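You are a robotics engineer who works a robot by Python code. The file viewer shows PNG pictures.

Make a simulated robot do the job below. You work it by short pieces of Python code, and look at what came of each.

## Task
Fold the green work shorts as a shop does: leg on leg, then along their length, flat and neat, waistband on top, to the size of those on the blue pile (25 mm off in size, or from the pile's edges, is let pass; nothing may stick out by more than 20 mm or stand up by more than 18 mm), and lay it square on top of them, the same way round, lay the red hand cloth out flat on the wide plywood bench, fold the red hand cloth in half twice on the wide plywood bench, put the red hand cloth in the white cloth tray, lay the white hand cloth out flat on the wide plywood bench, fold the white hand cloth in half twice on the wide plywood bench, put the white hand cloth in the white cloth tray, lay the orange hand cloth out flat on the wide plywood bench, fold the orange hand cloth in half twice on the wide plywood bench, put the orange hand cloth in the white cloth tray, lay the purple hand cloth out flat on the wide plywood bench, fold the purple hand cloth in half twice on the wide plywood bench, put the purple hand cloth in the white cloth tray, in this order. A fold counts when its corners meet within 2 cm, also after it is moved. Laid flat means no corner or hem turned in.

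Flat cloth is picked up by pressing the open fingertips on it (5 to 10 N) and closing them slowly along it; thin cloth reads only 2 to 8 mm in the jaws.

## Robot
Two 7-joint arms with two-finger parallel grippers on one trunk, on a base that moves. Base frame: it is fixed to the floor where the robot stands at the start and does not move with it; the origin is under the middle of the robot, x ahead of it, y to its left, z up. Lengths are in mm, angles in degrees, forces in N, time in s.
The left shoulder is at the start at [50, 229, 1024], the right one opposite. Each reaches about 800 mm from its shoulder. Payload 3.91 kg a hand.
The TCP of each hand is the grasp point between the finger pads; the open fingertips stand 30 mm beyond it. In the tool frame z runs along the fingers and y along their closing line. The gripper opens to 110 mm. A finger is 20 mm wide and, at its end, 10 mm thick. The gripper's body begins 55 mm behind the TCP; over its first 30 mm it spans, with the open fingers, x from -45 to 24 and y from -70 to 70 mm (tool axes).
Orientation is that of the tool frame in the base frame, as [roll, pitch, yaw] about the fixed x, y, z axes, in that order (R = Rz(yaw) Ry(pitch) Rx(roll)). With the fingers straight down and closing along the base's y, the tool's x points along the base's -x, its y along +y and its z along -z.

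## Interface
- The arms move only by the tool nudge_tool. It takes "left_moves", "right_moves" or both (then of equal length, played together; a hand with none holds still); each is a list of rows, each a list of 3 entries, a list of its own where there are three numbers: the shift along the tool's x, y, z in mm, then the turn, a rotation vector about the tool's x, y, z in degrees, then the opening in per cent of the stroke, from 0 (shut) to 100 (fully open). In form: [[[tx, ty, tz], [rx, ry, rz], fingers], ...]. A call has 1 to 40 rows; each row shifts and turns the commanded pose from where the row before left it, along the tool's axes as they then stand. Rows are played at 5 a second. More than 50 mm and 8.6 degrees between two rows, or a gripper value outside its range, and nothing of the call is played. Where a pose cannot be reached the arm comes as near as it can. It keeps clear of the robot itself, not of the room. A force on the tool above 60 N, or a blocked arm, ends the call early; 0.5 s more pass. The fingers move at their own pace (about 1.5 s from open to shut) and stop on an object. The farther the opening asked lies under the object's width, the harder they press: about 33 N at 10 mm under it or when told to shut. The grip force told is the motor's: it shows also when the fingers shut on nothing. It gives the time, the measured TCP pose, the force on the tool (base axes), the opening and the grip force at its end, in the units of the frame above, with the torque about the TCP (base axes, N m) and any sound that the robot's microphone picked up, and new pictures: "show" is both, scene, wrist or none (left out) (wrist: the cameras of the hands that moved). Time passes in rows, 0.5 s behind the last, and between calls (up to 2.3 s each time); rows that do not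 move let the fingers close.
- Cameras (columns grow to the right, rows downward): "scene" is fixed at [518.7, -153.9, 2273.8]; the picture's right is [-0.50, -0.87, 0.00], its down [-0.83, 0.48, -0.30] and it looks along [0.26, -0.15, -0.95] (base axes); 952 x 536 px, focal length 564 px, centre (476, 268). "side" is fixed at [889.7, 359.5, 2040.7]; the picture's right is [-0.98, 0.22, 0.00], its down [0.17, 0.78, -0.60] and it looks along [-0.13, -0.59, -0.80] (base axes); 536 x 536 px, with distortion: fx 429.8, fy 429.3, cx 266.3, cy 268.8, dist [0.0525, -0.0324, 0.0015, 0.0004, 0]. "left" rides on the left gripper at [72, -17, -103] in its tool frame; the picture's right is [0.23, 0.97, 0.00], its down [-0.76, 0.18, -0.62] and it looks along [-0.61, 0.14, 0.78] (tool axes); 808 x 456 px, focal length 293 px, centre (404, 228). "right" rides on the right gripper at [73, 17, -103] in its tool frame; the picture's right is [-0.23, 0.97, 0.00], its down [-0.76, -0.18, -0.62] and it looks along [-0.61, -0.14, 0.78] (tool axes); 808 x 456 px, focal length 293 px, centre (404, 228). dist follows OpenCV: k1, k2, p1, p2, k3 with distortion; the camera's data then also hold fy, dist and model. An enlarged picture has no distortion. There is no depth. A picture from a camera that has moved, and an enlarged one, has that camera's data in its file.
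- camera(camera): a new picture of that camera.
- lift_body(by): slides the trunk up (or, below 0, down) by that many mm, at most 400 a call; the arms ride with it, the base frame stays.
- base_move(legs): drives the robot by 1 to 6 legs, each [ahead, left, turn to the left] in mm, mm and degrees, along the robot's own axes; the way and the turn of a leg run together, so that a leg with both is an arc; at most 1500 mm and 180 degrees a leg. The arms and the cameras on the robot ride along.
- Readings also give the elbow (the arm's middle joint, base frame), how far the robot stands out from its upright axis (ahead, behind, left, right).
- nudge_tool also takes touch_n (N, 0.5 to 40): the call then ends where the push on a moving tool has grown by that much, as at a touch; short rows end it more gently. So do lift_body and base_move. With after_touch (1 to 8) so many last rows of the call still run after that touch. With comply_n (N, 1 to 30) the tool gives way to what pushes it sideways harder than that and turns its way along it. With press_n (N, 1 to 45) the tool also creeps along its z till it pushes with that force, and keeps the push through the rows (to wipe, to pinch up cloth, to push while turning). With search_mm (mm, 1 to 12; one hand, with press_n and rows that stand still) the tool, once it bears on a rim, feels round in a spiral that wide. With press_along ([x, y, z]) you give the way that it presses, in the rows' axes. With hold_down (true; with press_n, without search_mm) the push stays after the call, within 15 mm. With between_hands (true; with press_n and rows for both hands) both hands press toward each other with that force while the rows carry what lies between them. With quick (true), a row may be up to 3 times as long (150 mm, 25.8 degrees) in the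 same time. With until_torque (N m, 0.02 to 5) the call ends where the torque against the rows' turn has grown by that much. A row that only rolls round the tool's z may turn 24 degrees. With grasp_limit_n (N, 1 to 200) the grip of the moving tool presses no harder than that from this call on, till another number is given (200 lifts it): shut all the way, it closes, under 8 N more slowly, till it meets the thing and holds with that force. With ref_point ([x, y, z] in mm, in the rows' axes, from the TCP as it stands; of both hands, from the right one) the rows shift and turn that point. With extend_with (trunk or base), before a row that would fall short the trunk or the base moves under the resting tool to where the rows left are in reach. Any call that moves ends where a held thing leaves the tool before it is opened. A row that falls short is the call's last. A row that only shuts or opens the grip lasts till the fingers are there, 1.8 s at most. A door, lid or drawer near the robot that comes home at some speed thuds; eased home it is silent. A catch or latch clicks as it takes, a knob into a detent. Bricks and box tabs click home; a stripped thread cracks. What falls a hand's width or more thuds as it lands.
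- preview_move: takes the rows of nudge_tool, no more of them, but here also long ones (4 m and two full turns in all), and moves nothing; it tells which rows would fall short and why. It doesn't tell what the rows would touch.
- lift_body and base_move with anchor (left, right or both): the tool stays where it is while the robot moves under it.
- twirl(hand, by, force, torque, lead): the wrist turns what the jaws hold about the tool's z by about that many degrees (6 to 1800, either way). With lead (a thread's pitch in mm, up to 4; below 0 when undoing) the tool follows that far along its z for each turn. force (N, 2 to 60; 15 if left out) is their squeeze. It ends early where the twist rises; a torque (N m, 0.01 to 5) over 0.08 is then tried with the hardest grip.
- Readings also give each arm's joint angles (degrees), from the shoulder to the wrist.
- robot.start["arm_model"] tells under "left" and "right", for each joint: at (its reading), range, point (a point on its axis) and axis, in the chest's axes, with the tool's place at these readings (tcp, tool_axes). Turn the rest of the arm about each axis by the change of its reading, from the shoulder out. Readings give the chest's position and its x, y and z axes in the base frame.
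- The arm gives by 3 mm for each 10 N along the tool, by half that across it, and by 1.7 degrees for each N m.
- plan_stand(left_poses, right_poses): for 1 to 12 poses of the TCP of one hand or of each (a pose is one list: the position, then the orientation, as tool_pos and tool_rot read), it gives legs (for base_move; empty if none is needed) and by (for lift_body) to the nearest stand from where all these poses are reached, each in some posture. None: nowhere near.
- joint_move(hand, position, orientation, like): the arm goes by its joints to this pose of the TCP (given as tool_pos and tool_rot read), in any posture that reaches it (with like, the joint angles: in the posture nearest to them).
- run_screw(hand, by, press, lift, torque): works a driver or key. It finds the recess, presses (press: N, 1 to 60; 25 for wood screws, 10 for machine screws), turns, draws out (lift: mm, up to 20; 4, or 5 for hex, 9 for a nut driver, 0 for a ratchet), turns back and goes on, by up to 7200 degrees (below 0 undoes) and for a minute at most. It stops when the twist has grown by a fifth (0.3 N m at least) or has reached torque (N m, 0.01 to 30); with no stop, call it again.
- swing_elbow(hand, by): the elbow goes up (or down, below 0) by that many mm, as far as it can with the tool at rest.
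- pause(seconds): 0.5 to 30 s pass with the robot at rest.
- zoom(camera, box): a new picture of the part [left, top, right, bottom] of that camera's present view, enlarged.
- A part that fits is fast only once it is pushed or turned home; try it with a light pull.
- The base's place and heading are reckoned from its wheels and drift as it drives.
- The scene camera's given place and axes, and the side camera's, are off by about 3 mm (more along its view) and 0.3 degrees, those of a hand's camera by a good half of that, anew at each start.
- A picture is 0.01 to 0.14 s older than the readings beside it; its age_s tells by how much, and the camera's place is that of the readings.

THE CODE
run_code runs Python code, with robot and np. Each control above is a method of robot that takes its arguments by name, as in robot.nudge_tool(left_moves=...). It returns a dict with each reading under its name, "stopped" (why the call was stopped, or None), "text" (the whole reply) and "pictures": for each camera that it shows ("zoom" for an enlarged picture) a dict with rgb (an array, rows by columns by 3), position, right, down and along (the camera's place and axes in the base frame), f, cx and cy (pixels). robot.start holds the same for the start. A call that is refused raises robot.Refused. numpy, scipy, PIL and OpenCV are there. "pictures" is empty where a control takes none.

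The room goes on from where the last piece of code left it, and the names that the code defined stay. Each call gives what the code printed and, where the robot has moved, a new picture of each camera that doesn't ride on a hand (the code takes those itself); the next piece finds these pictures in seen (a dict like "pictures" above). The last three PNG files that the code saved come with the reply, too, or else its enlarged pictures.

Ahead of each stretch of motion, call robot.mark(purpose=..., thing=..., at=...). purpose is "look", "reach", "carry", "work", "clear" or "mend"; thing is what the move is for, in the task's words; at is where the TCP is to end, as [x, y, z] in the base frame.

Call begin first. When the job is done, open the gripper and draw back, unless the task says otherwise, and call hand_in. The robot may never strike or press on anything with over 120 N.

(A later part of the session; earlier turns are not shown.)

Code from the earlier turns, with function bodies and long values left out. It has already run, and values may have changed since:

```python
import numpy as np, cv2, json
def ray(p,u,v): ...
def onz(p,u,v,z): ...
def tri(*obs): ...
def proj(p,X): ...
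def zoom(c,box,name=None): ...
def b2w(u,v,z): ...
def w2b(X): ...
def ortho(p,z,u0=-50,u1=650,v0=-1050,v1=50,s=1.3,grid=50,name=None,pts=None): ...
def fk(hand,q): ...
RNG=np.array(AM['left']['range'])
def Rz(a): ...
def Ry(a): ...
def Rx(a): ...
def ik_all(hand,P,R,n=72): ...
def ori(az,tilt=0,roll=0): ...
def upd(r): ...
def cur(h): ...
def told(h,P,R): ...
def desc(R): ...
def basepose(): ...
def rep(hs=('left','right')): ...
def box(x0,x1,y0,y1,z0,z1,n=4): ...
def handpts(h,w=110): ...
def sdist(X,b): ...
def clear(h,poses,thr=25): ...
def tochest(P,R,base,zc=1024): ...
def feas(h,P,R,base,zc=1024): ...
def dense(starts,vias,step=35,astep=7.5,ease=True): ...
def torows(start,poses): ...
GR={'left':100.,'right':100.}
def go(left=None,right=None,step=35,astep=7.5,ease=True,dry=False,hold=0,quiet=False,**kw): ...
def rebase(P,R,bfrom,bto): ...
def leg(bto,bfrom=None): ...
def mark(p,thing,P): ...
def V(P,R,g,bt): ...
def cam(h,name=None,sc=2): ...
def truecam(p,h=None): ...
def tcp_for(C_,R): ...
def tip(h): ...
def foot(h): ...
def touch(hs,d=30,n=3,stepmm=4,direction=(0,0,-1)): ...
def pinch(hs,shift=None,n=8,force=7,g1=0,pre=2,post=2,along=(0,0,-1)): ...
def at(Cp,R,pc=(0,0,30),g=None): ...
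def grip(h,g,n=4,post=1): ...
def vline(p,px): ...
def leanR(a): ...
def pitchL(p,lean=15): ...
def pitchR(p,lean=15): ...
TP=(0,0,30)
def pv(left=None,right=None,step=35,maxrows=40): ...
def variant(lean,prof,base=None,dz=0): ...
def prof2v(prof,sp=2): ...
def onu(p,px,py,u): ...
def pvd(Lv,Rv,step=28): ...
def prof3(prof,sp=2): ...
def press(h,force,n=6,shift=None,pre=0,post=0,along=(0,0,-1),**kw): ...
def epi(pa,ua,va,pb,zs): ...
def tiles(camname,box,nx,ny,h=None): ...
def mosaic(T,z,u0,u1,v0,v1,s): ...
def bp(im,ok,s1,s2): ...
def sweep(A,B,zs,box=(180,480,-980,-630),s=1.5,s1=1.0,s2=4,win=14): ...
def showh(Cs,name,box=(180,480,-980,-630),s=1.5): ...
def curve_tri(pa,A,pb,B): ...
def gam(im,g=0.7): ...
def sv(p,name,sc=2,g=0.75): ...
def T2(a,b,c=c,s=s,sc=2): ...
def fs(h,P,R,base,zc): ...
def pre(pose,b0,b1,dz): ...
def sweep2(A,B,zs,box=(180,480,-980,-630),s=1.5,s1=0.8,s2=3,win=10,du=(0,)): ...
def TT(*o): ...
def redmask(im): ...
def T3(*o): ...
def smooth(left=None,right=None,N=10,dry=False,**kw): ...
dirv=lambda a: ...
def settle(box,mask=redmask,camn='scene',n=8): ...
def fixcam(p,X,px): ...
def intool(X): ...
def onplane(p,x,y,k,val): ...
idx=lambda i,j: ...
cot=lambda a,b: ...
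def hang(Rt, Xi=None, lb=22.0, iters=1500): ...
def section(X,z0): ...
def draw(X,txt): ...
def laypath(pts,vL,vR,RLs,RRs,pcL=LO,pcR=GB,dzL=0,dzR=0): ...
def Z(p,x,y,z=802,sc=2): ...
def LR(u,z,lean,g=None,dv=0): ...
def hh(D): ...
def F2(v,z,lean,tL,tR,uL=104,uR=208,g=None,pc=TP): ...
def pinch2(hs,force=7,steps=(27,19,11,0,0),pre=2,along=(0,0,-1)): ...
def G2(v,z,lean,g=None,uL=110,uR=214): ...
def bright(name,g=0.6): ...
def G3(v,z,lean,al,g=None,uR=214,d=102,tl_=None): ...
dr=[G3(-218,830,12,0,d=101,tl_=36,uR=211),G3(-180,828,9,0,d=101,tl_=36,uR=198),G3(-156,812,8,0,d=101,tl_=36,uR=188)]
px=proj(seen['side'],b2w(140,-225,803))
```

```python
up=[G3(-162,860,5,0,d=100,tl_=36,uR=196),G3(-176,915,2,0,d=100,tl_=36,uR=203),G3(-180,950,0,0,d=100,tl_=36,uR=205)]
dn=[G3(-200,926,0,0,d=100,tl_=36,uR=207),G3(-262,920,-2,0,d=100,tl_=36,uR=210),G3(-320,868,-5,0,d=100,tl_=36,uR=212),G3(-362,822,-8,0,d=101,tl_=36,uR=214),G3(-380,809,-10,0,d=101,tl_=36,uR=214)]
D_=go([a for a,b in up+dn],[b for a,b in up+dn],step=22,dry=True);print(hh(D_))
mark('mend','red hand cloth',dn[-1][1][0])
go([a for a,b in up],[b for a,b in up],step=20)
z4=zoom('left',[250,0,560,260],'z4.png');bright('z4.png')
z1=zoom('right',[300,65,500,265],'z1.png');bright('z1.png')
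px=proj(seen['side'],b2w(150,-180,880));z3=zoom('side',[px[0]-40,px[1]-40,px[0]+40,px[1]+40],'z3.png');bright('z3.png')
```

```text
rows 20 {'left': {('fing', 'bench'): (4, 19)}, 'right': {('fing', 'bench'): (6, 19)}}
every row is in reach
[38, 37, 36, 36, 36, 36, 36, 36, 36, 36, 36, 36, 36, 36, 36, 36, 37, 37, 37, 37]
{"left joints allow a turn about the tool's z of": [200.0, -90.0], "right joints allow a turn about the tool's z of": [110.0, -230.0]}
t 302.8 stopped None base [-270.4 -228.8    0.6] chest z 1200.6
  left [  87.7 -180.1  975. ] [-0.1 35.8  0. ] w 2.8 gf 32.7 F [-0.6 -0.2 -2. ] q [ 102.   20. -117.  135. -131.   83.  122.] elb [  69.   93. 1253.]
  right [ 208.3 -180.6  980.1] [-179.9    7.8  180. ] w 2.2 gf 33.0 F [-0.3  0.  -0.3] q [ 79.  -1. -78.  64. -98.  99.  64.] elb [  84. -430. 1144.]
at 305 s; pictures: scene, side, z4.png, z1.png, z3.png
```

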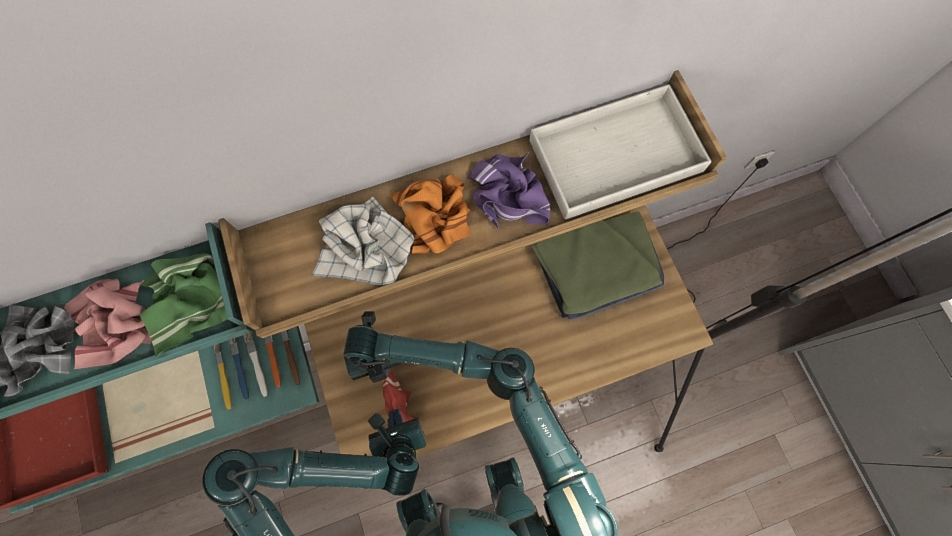

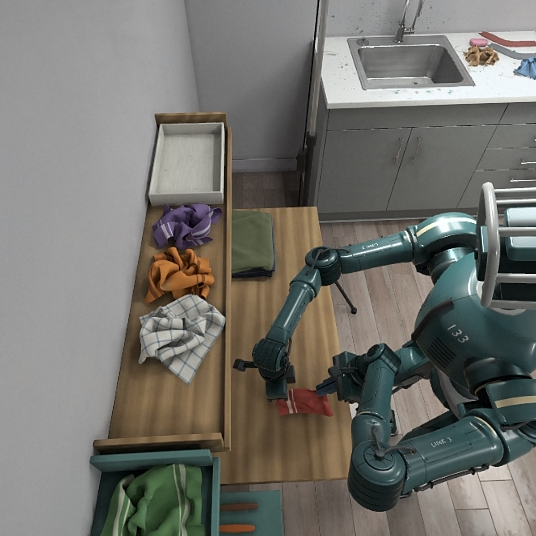

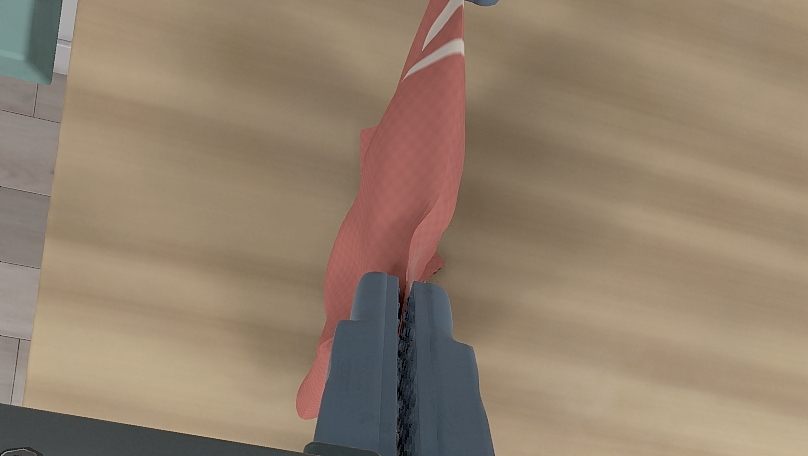

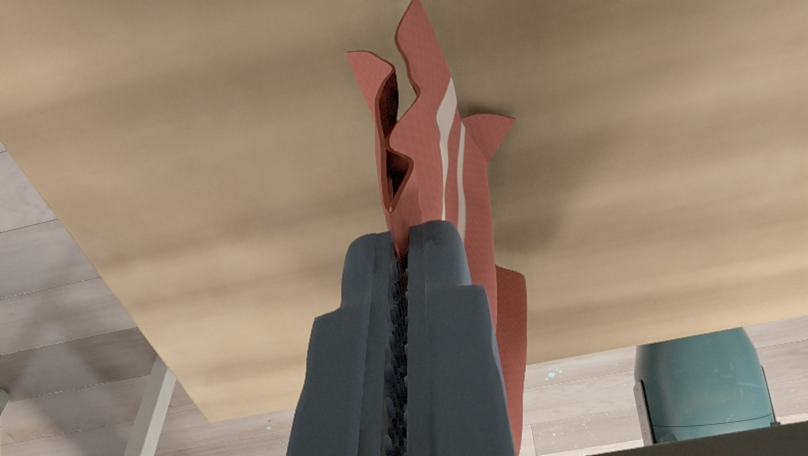

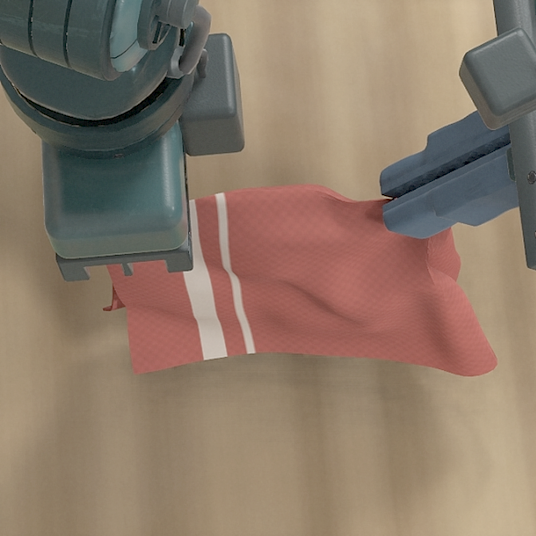

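```python
z1=zoom('right',[290,35,520,235],'z1.png');bright('z1.png')
px=proj(seen['scene'],b2w(150,-190,880));z2=zoom('scene',[px[0]-70,px[1]-45,px[0]+70,px[1]+45],'z2.png');bright('z2.png',0.7)
z4=zoom('left',[280,0,560,300],'z4.png');bright('z4.png')
```

```text
at 305 s; pictures: z1.png, z2.png, z4.png
```

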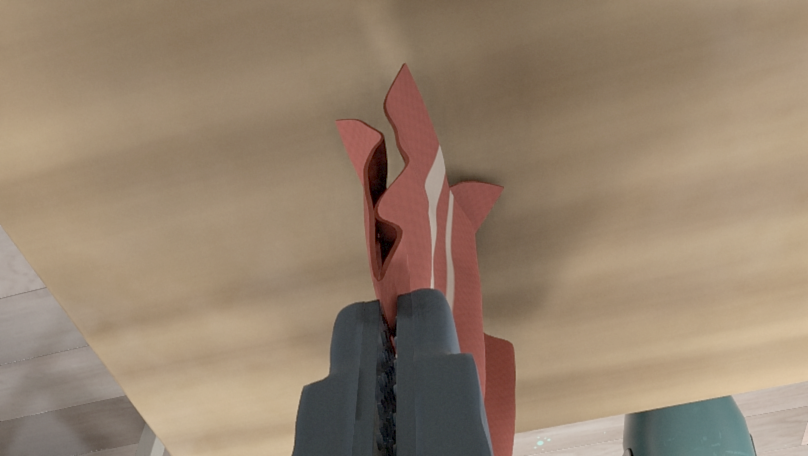

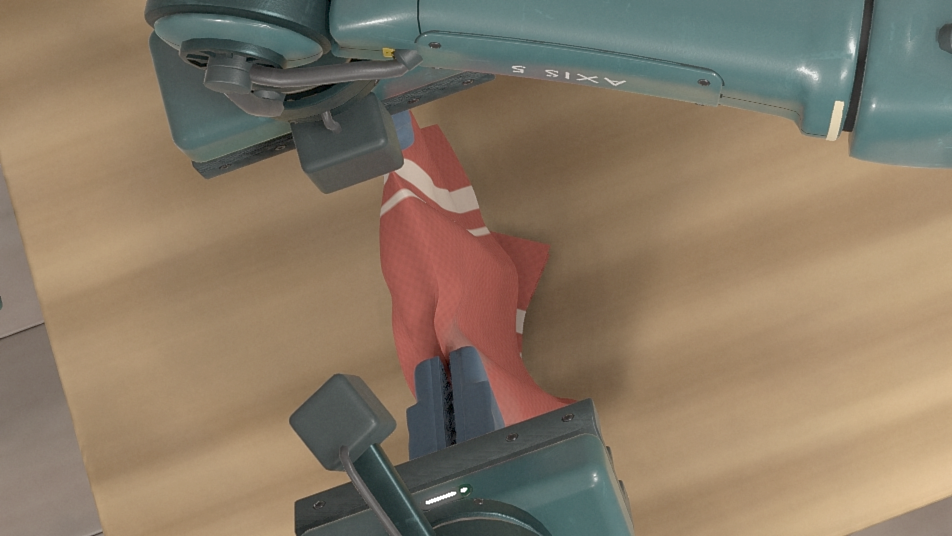

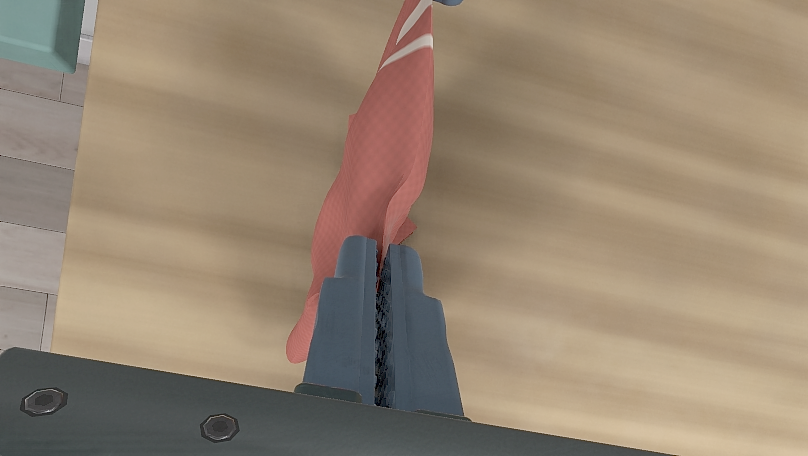

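```python
b_=basepose()
for P_,R_ in[((170,-150,1120),ori(-90,-25)),((170,-150,1120),ori(-90,-40)),((200,-150,1120),ori(-120,-40)),((170,-445,810),ori(-90,-15)),((170,-300,950),ori(-90,-25))]:
    a=at(P_,R_);print(P_,desc(R_),feas('right',a[0],a[1],b_,1200))
Lv=[at((98,-178,962),ori(0,36),TP,16),at((70,-130,985),ori(-10,36),TP,25),at((80,-40,960),ori(-45,30),TP,30),at((90,-10,930),ori(-60,28),TP,30)]
Rv=[at((205,-180,950),ori(0,-8)),at((205,-180,960),ori(-5,-10)),at((195,-170,1040),ori(-45,-20)),at((175,-150,1125),ori(-90,-35))]
D_=go(Lv,Rv,step=[6,25,30,30],dry=True);print(hh(D_))
```

```text
(170, -150, 1120) [ 90.  25. 180.] d=459 margin 39 sw 100 q [108.  17. -92.  90. 115. -69. -17.] elbow [  70. -525. 1295.] n=24
(170, -150, 1120) [ 90.  40. 180.] d=431 margin 48 sw 90 q [ 99.  26. -85.  98. 111. -59. -19.] elbow [  68. -571. 1246.] n=26
(200, -150, 1120) [ 60.  40. 180.] d=403 margin 47 sw 100 q [107.  25. -93. 105.  90. -53.  26.] elbow [  61. -565. 1285.] n=27
(170, -445, 810) [ 90.  15. 180.] d=429 margin 50 sw 90 q [ 62.  55. -85.  98.  82. -64. -48.] elbow [ -42. -697. 1108.] n=26
(170, -300, 950) [ 90.  25. 180.] d=396 margin 51 sw 90 q [ 84.  43. -92. 107.  96. -63. -29.] elbow [  22. -653. 1174.] n=24
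rows 19 {'left': {}, 'right': {('body', 'lip'): (3, 9), ('body', 'shelf'): (3, 9)}}
left hand would fall short: row 5, 6, 7, 8, 9, 10, 11, 12, 13, 14, 15, 17 (row 5: joint 4 at its end (1 is at the shoulder); short by 14.0 mm and 2.0 degrees; another posture of the arm reaches the last pose; with extend_with the robot looks for a place from which the rows are in reach)
[34, 38, 44, 56, 75, 86, 91, 95, 103, 116, 131, 140, 147, 141, 136, 132, 130, 129, 129]
at 305 s; pictures: scene, side
```

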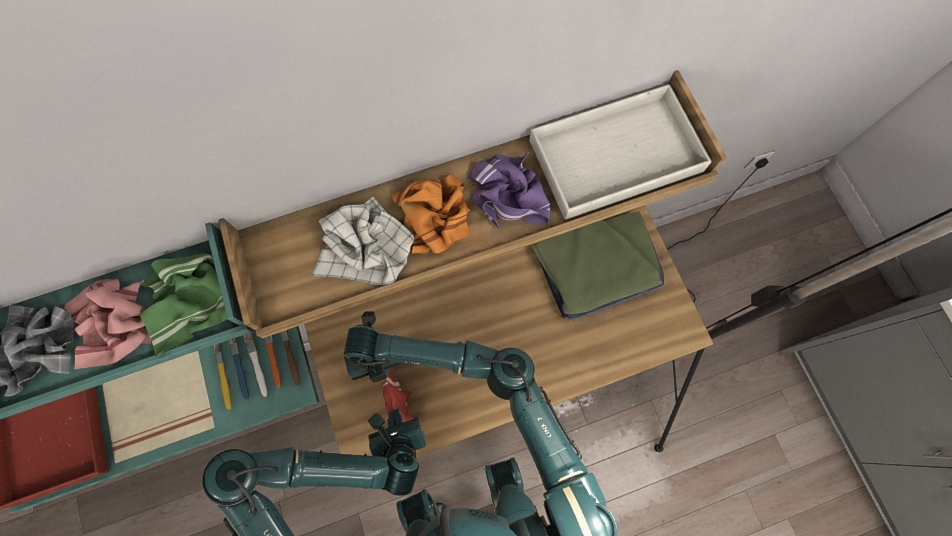

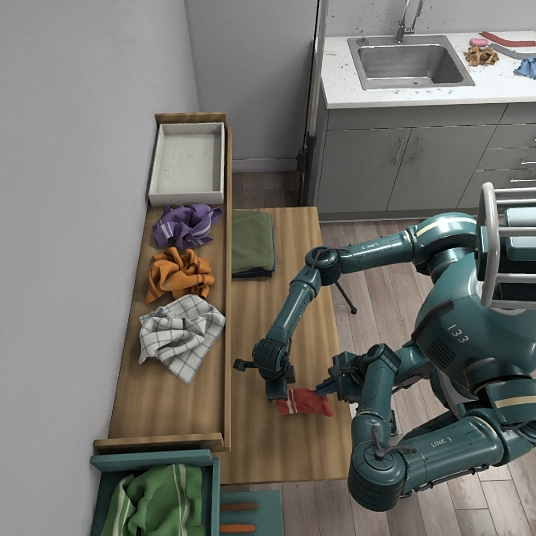

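```python
Lv=[at((102,-178,960),ori(0,35),TP,16),at((108,-120,962),ori(-12,30),TP,25),at((140,-20,945),ori(-50,24),TP,30),at((160,25,925),ori(-80,20),TP,30)]
Rv=[at((205,-180,950),ori(0,-8)),at((200,-185,958),ori(-8,-8)),at((172,-180,1030),ori(-55,-14)),at((165,-150,1130),ori(-90,-35))]
D_=go(Lv,Rv,step=[6,25,30,30],dry=True);print(hh(D_))
```

```text
rows 18 {'left': {}, 'right': {}}
every row is in reach
[35, 37, 35, 28, 33, 39, 45, 54, 62, 68, 79, 96, 116, 121, 119, 121, 127, 128]
at 305 s; pictures: scene, side
```

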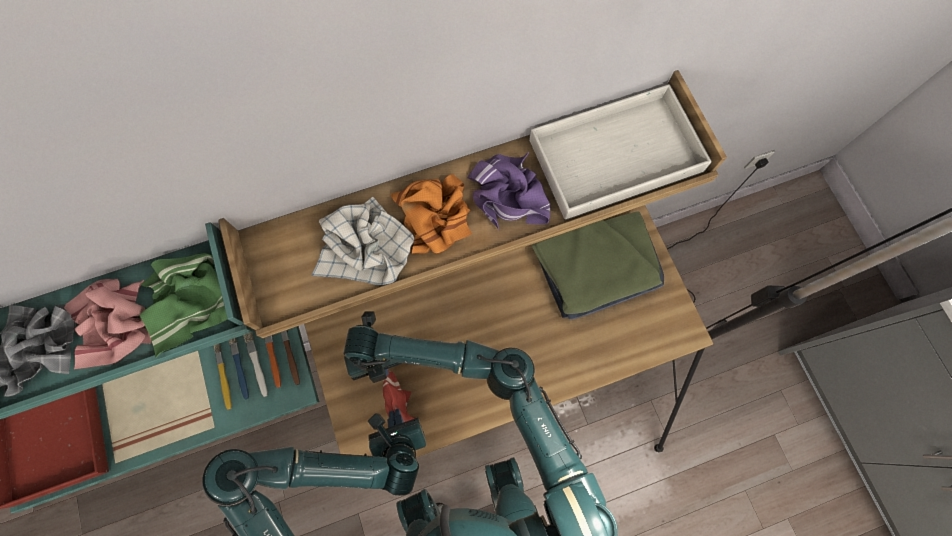

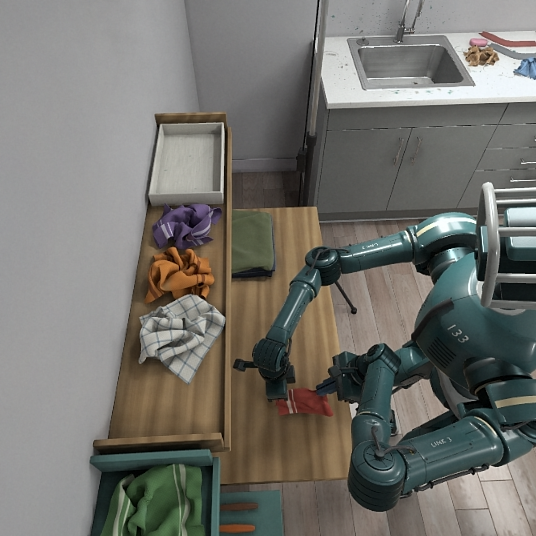

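```python
Lv[0]=at((101,-178,964),ori(0,35),TP,20)
mark('mend','red hand cloth',Rv[-1][0])
go(Lv,Rv,step=[4,22,28,28])
pl=cam('left','l.png')
px=proj(seen['side'],b2w(165,-150,970));z3=zoom('side',[px[0]-70,px[1]-70,px[0]+70,px[1]+70],'z3.png');bright('z3.png')
px=proj(seen['scene'],b2w(165,-150,970));z2=zoom('scene',[px[0]-90,px[1]-60,px[0]+90,px[1]+60],'z2.png');bright('z2.png',0.7)
```

```text
{"left joints allow a turn about the tool's z of": [120.0, -220.0], "right joints allow a turn about the tool's z of": [0.0, -340.0]}
t 309.2 stopped None base [-270.4 -228.8    0.6] chest z 1200.5
  left [156.7  35.7 953.9] [-79.6  20.    0.3] w 33.8 gf 0.0 F [ 0.  -0.6 -1.2] q [ 105.   66. -121.  108.  -74.   57.  -48.] elb [ -86.  279. 1227.]
  right [ 165.9 -168.2 1154.4] [  90.    35.1 -179.7] w 2.1 gf 33.1 F [-0.3  0.2 -0.1] q [ 78.  13. -54.  94. -92.  89. 168.] elb [  83. -508. 1149.]
at 311 s; pictures: scene, side, l.png, z3.png, z2.png
```

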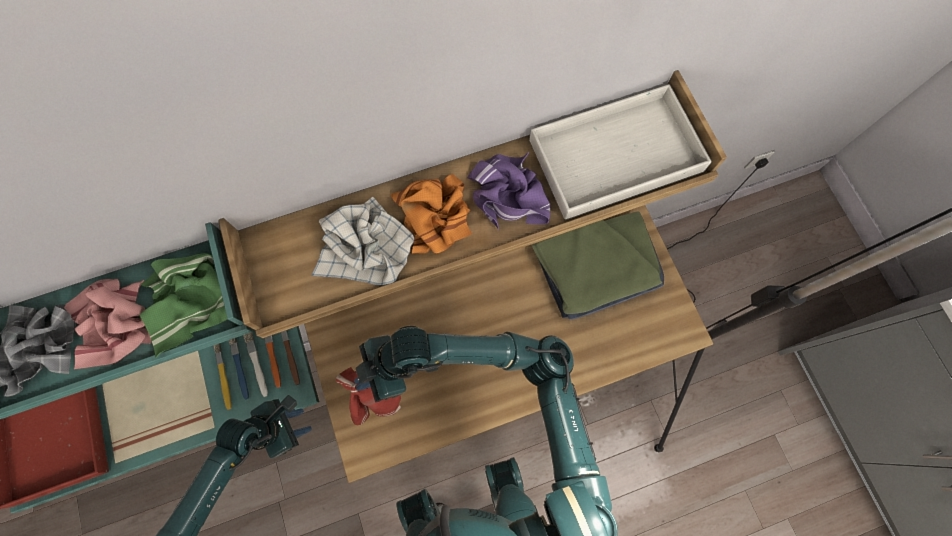

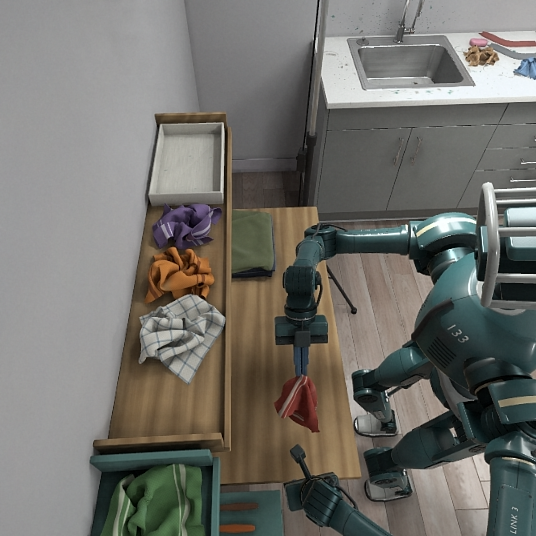

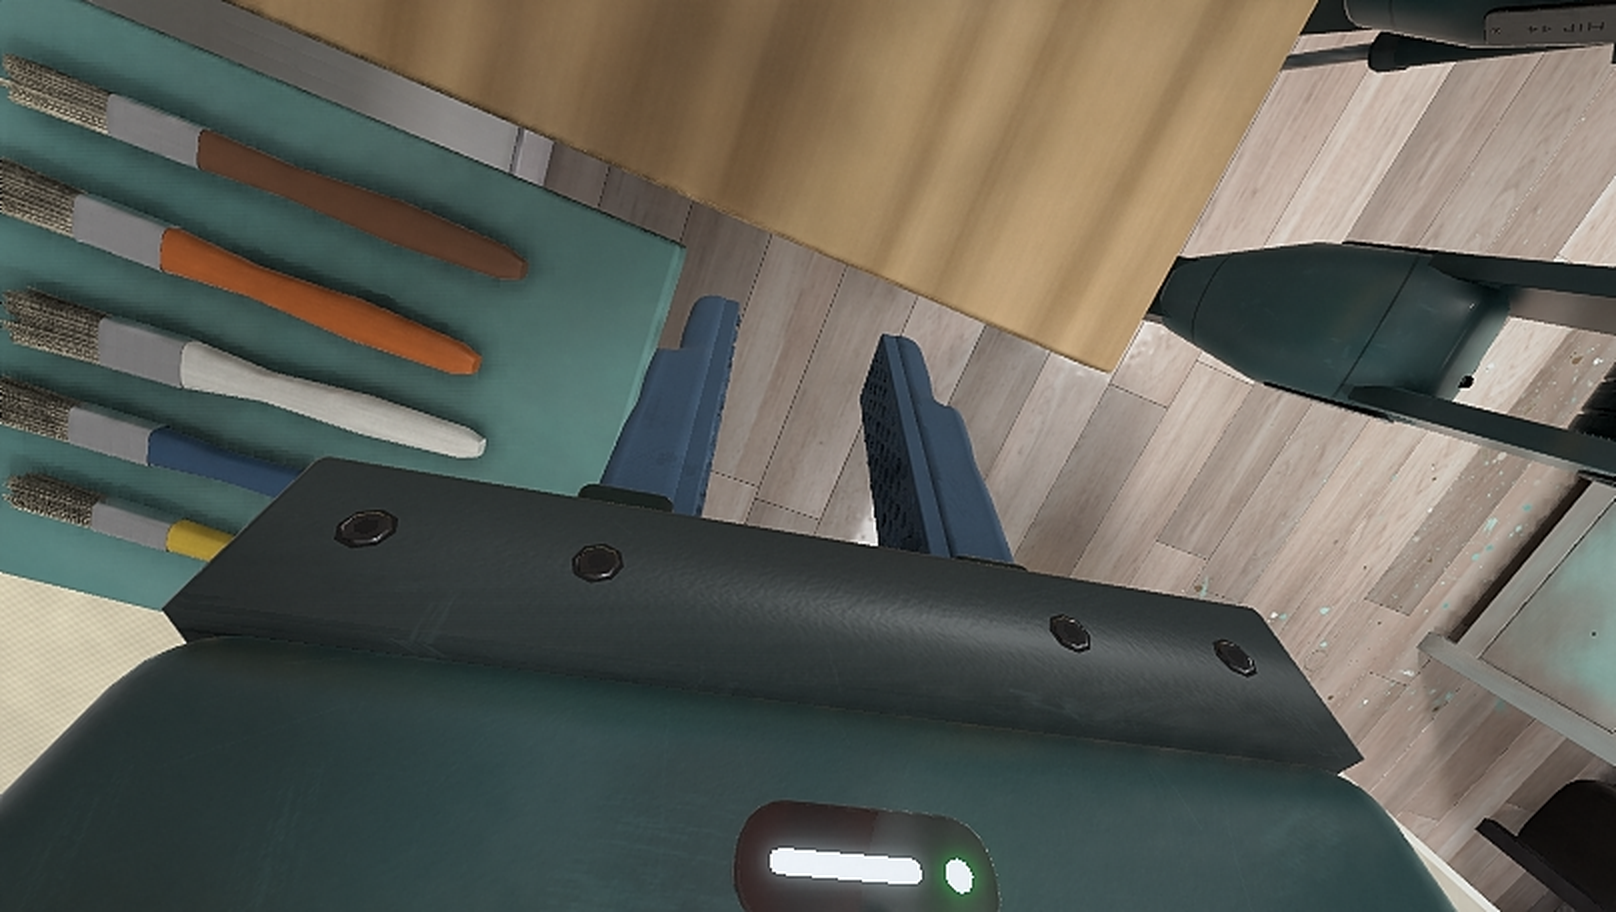

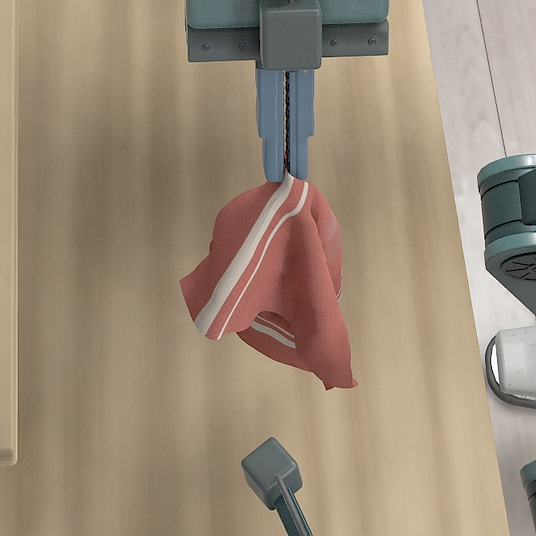

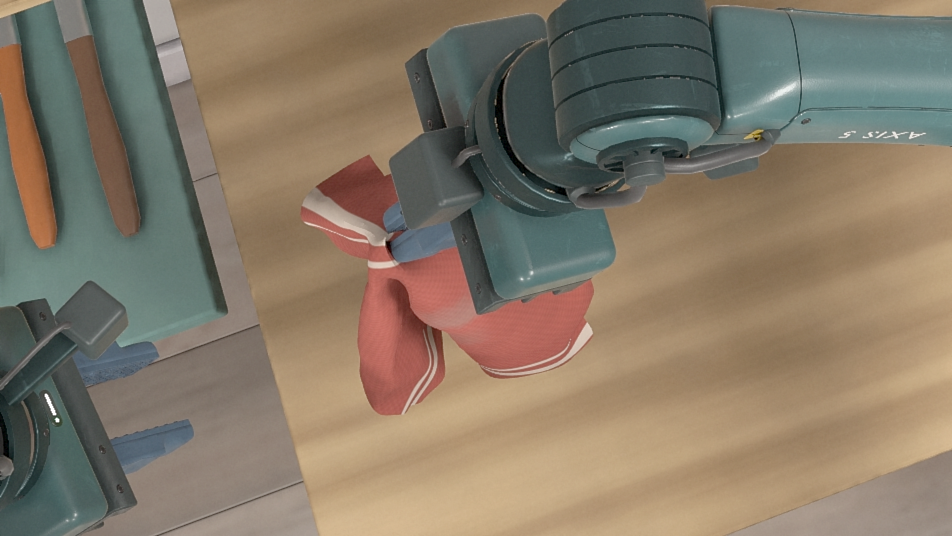

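```python
pr=cam('right','r.png');bright('r.png',0.7)
px=proj(seen['side'],b2w(165,-150,970));z3=zoom('side',[px[0]-38,px[1]-42,px[0]+38,px[1]+34],'z3.png');bright('z3.png')
px=proj(seen['scene'],b2w(165,-150,970));z2=zoom('scene',[px[0]-55,px[1]-36,px[0]+55,px[1]+38],'z2.png');bright('z2.png',0.7)
```

```text
at 313 s; pictures: r.png, z3.png, z2.png
```

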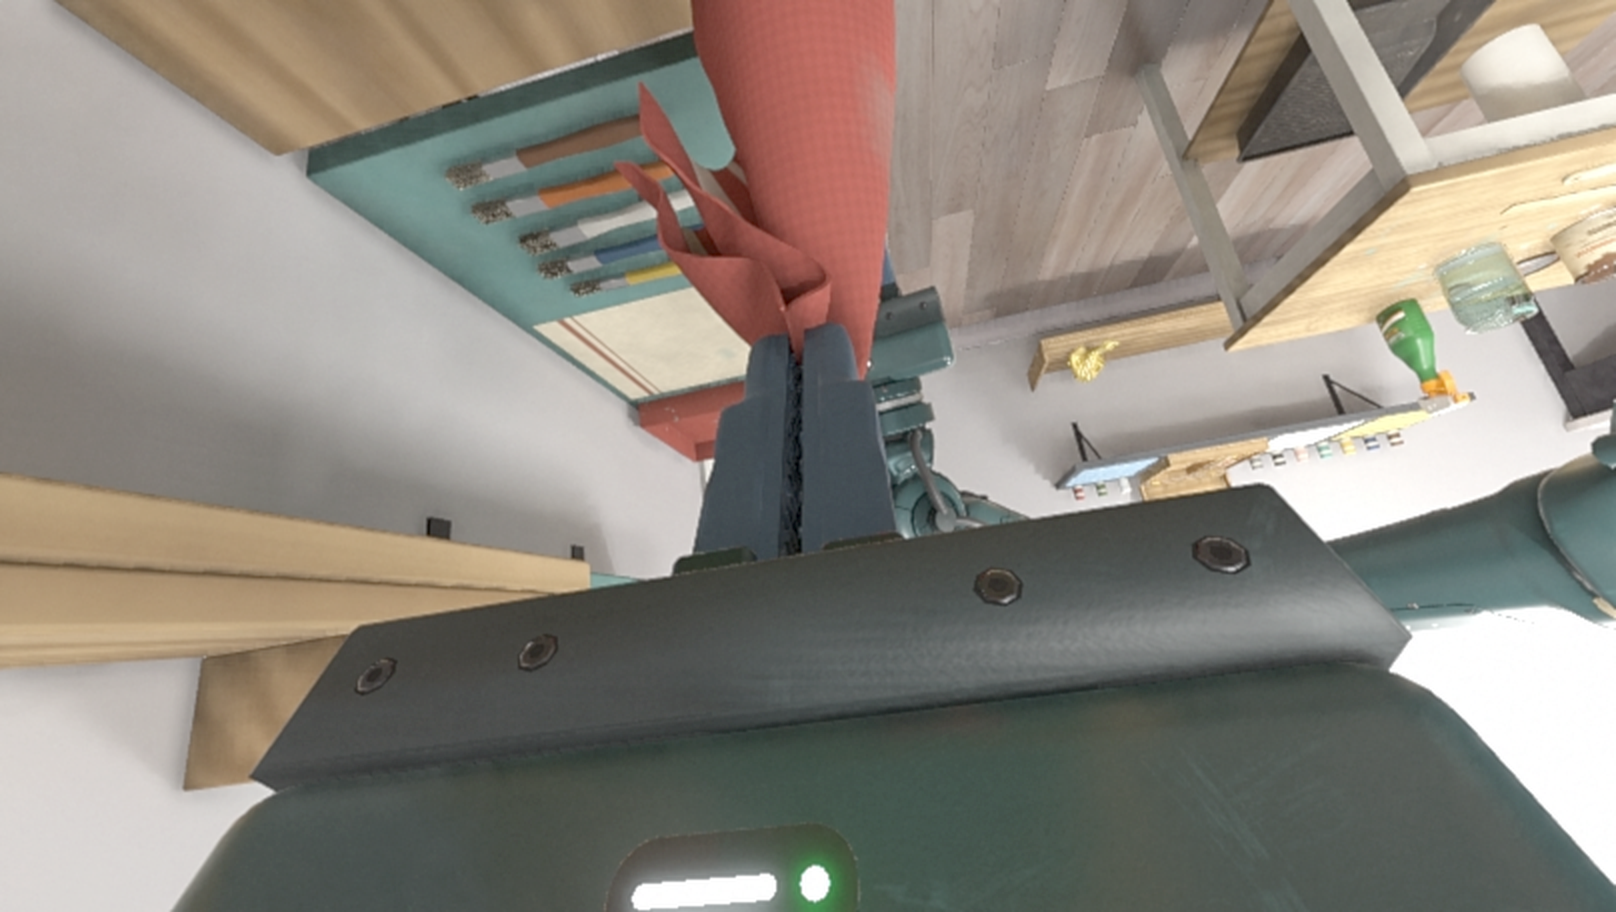

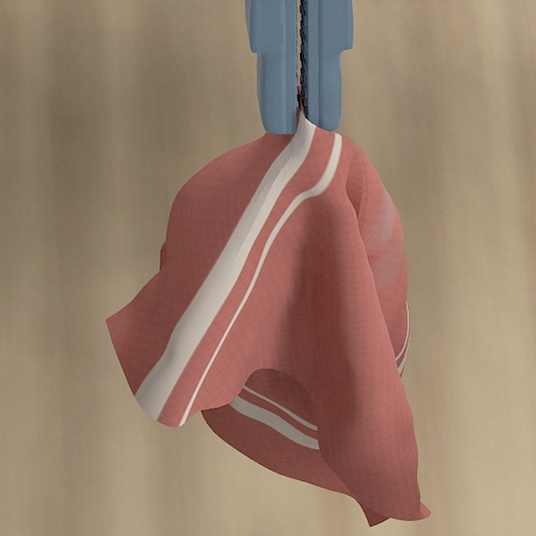

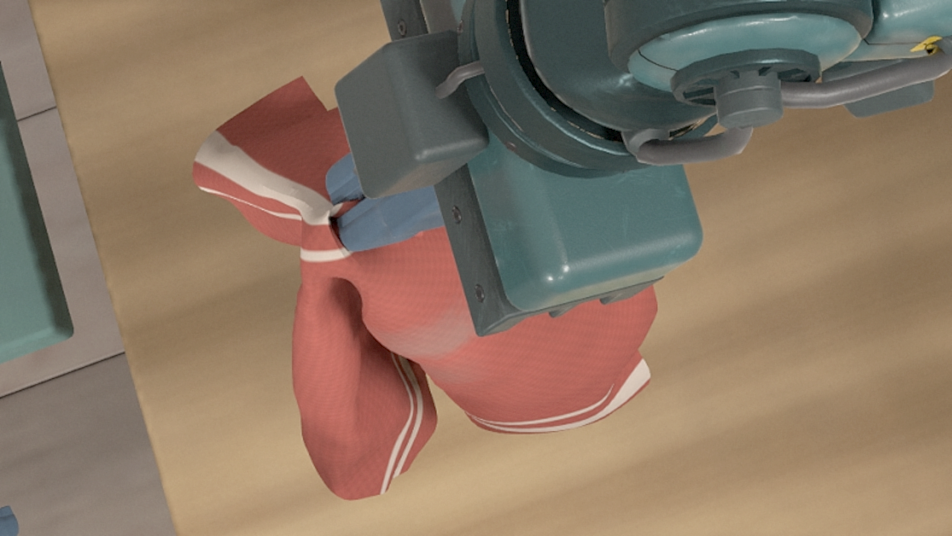

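```python
def roll(h,deg,n=None):
    n=n or int(np.ceil(abs(deg)/17))+1
    w=np.sin(np.pi*(np.arange(n)+0.5)/n)**0.6;w=w/w.sum()*deg
    assert np.abs(w).max()<24
    r_=upd(robot.nudge_tool(**{h+'_moves':[[[0,0,0],[0,0,round(float(x),3)],GR[h]] for x in w]}));rep([h])
P_,R_=cur('right');print(desc(R_@Rz(-180)),desc(R_@Rz(-90)))
print(robot.preview_move(right_moves=[[[0,0,0],[0,0,-60],0]]*3)['text'])
roll('right',-180,12)
```

```text
[90.  35.1  0.3] [90.  35.1 90.3]
every row is in reach
t 315.5 stopped None base [-270.4 -228.8    0.6] chest z 1201.1
  right [ 165.3 -168.  1153.9] [90.4 35.2  0.4] w 2.3 gf 32.4 F [-0.6 -0.  -0.1] q [ 79.  14. -56.  95. -91.  87. -12.] elb [  82. -512. 1155.]
at 316 s; pictures: scene, side
```

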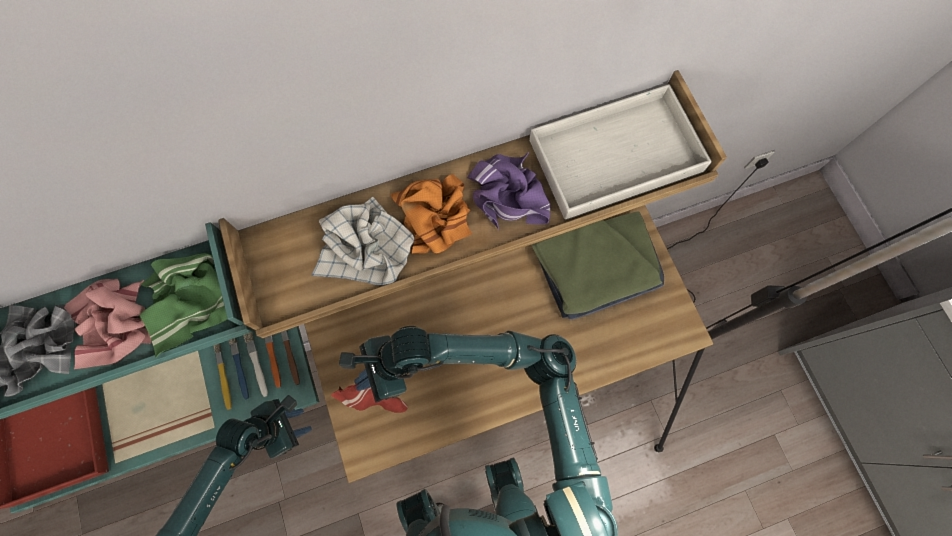

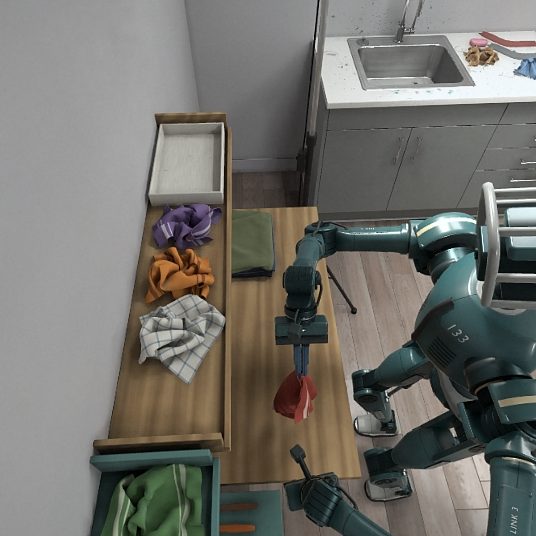

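```python
pr=cam('right','r.png');bright('r.png',0.7)
px=proj(seen['side'],b2w(165,-150,970));z3=zoom('side',[px[0]-42,px[1]-46,px[0]+42,px[1]+38],'z3.png');bright('z3.png')
px=proj(seen['scene'],b2w(165,-150,970));z2=zoom('scene',[px[0]-65,px[1]-42,px[0]+65,px[1]+44],'z2.png');bright('z2.png',0.7)
```

```text
at 317 s; pictures: r.png, z3.png, z2.png
```

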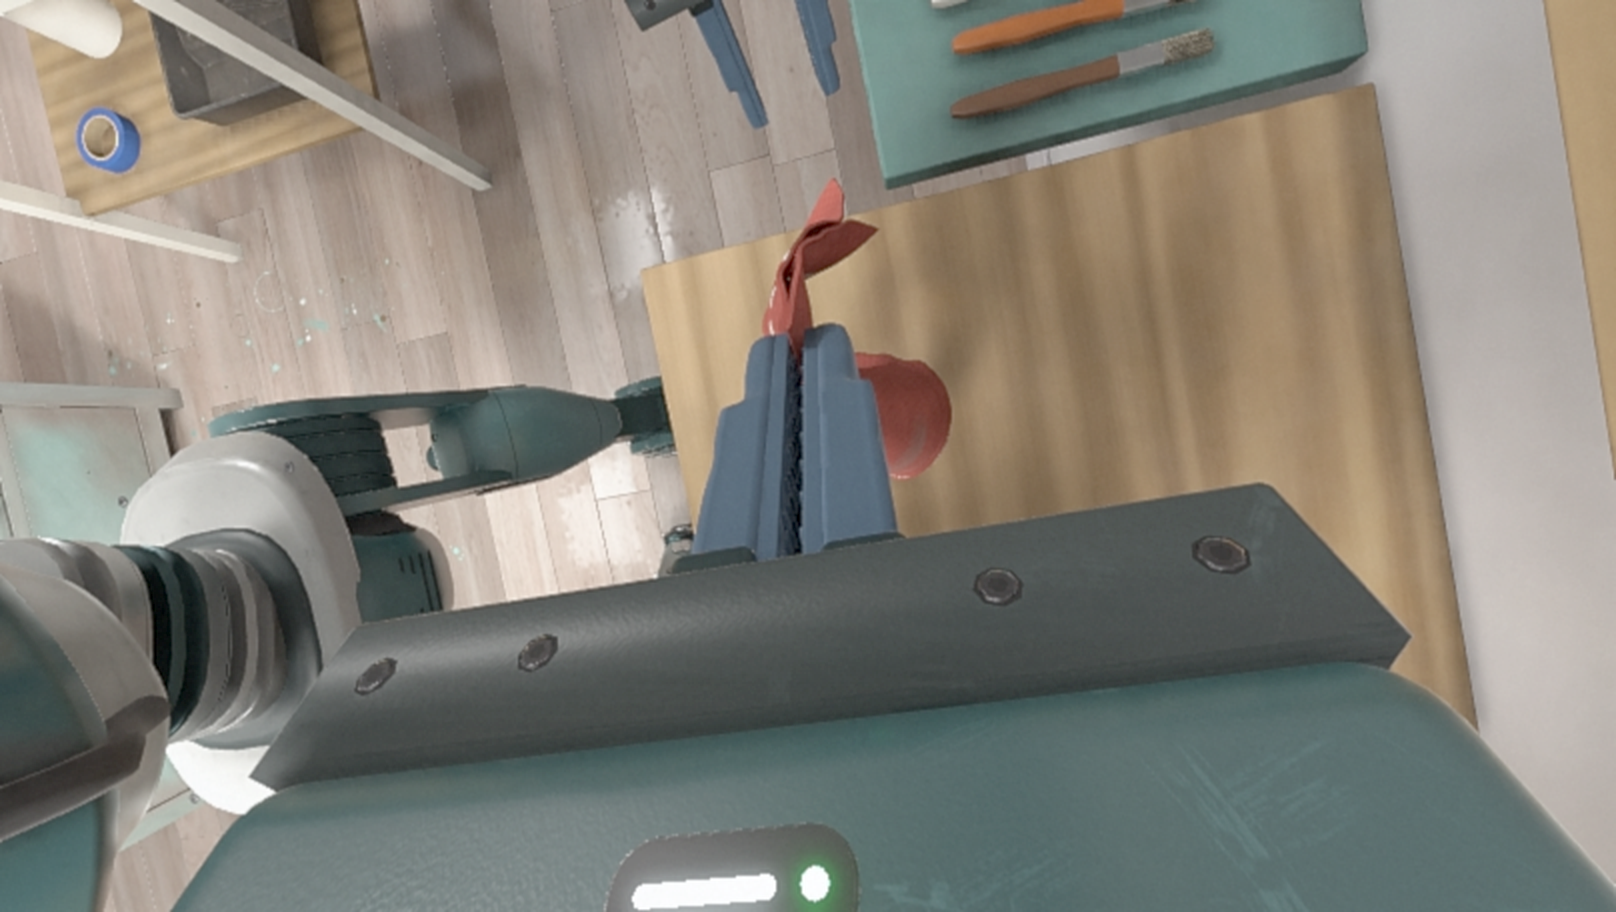

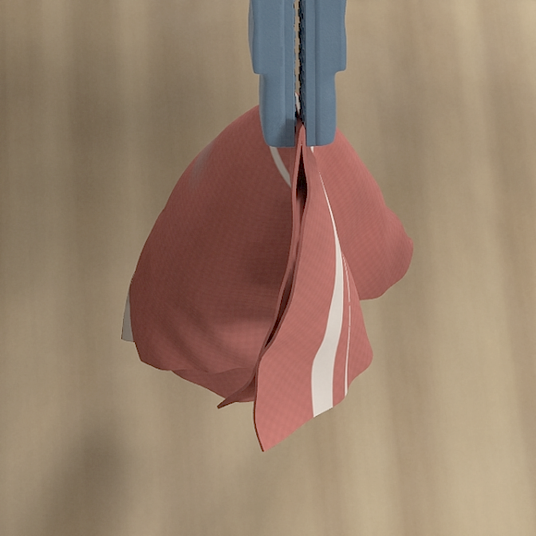

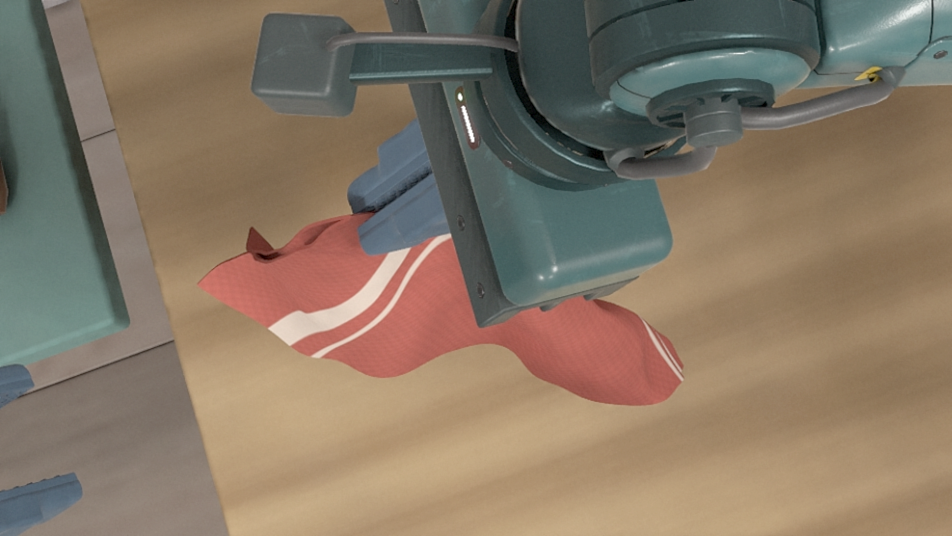

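```python
z1=zoom('right',[350,70,480,190],'z1.png');bright('z1.png')
px=proj(seen['side'],b2w(180,-90,1030));z3=zoom('side',[px[0]-24,px[1]-26,px[0]+24,px[1]+22],'z3.png');bright('z3.png')
px=proj(seen['scene'],b2w(175,-110,1060));z2=zoom('scene',[px[0]-32,px[1]-20,px[0]+32,px[1]+20],'z2.png');bright('z2.png',0.7)
```

```text
at 317 s; pictures: z1.png, z3.png, z2.png
```

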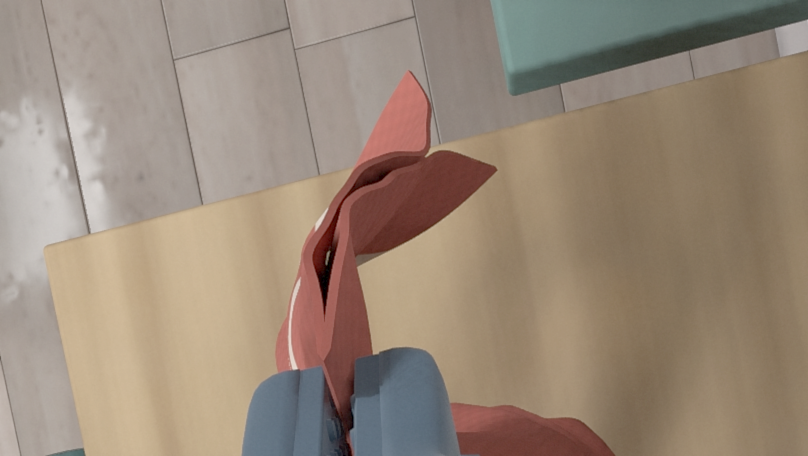

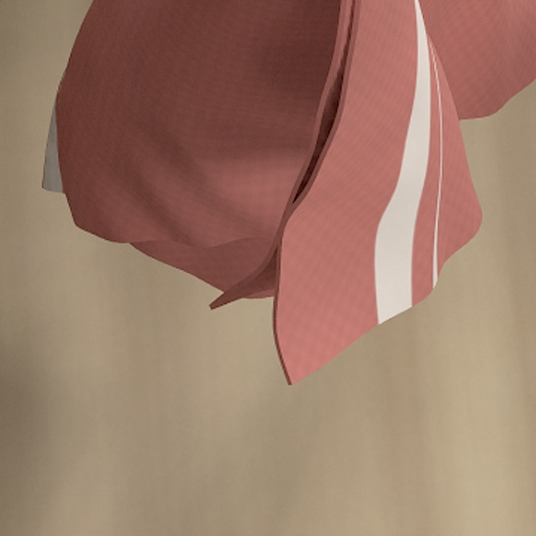

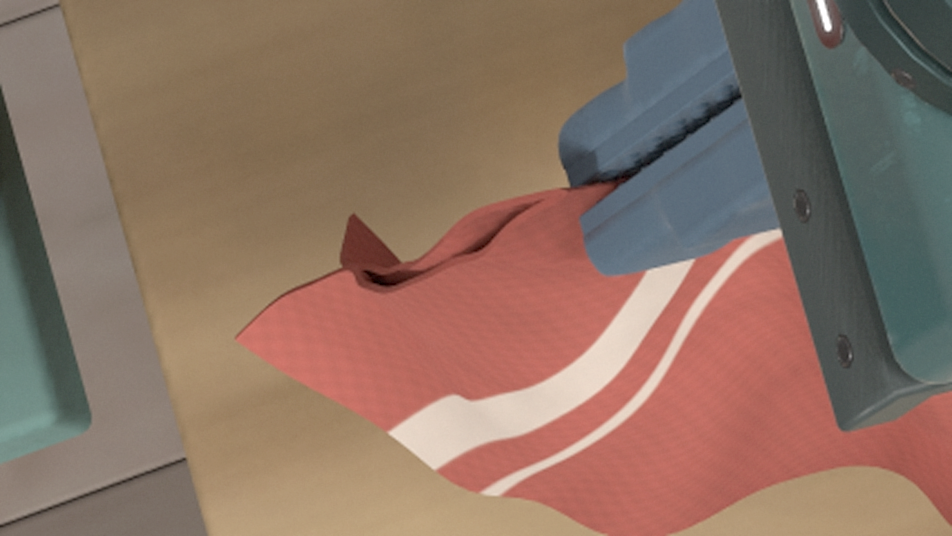

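```python
t1=truecam(z1,'right')
print('D',T3((t1,410,70,1),(z2,236,338,1),(z3,291,384,1)))
print('C',T3((t1,497,169,1),(z2,353,213,1),(z3,212,309,1)))
print('D stripe',T3((z2,388,432,1),(z3,379,324,1)),T3((z2,436,470,1),(z3,412,307,1)),T3((z2,492,496,1),(z3,435,287,1)))
XD=T3((t1,410,70,1),(z2,236,338,1),(z3,291,384,1))[0]
t1f=fixcam(t1,XD,(410,70));z2f=fixcam(z2,XD,(236,338));z3f=fixcam(z3,XD,(291,384))
curve_tri(z3f,[(275,330),(275,280),(281,232),(300,200),(325,150),(345,80),(355,20)],z2f,[(236,338),(280,298),(345,268),(365,283),(392,289),(440,268),(485,247),(520,213),(560,195),(610,185)])
print(tip('right'))
```

```text
D (array([ 178.8,  -68.3, 1038.1]), [2.0, 2.6, 1.2])
C (array([ 193.3,  -88.8, 1025.3]), [2.0, 2.8, 1.7])
D stripe (array([ 158.7,  -83.1, 1028.3]), [1.5, 1.5]) (array([ 150.9,  -87.8, 1023.6]), [1.5, 1.5]) (array([ 144.8,  -93.9, 1016.9]), [1.4, 1.4])
shift px [-3.1 10.3]
shift px [-12.4 -10.7]
shift px [6.  1.2]
(275, 330) [ 181.6  -77.7 1043.5] 0.0
(275, 280) [ 181.2  -85.9 1049.5] 0.0
(281, 232) [ 178.1  -99.8 1037.6] 0.0
(300, 200) [ 176.9  -92.7 1076.8] 0.0
(325, 150) [ 173.   -94.6 1099.2] 0.0
(345, 80) [ 169.8 -100.7 1120.4] 0.0
(355, 20) [ 166.  -115.  1114.6] 0.0
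[ 165.2 -150.7 1129.4]
at 317 s; pictures: none, as the robot has not moved
```

```python
b_=basepose()
print(RNG)
for R_ in[ori(135,30),ori(150,30),ori(120,33,-30),ori(135,33,-20)]:
    a=at((190,-170,1135),R_);print(desc(R_),feas('right',a[0],a[1],b_,1200))
Rn=at((190,-170,1135),ori(140,32,-10));Ln=at((135,-35,1052),ori(-90,78),TP,40)
Lm=at((150,15,990),ori(-86,50),TP,36)
D_=go([Lm,Ln],[at((178,-160,1133),ori(115,34,-5)),Rn],step=25,dry=True);print(hh(D_))
```

```text
[[ -66.  170.]
 [ -23.  147.]
 [-147.  147.]
 [   2.  144.]
 [-164.  164.]
 [-115.  115.]
 [-172.  172.]]
[135.  30.  -0.] d=543 margin 28 sw 120 q [ 117.    6. -113.   62.  -28.   85.  -87.] elbow [  63. -468. 1332.] n=20
[150.  30.   0.] d=568 margin 20 sw 130 q [ 118.   -2. -121.   51.  -20.   94. -106.] elbow [  60. -424. 1335.] n=16
[120.  33. -30.] d=516 margin 37 sw 110 q [ 113.   14. -104.   72.  -36.   76.  -99.] elbow [  65. -511. 1315.] n=22
[135.  33. -20.] d=545 margin 29 sw 120 q [ 116.    6. -113.   61.  -25.   85. -109.] elbow [  65. -470. 1328.] n=19
rows 10 {'left': {}, 'right': {}}
every row is in reach
[133, 144, 159, 176, 194, 201, 186, 168, 151, 145]
at 317 s; pictures: scene, side
```

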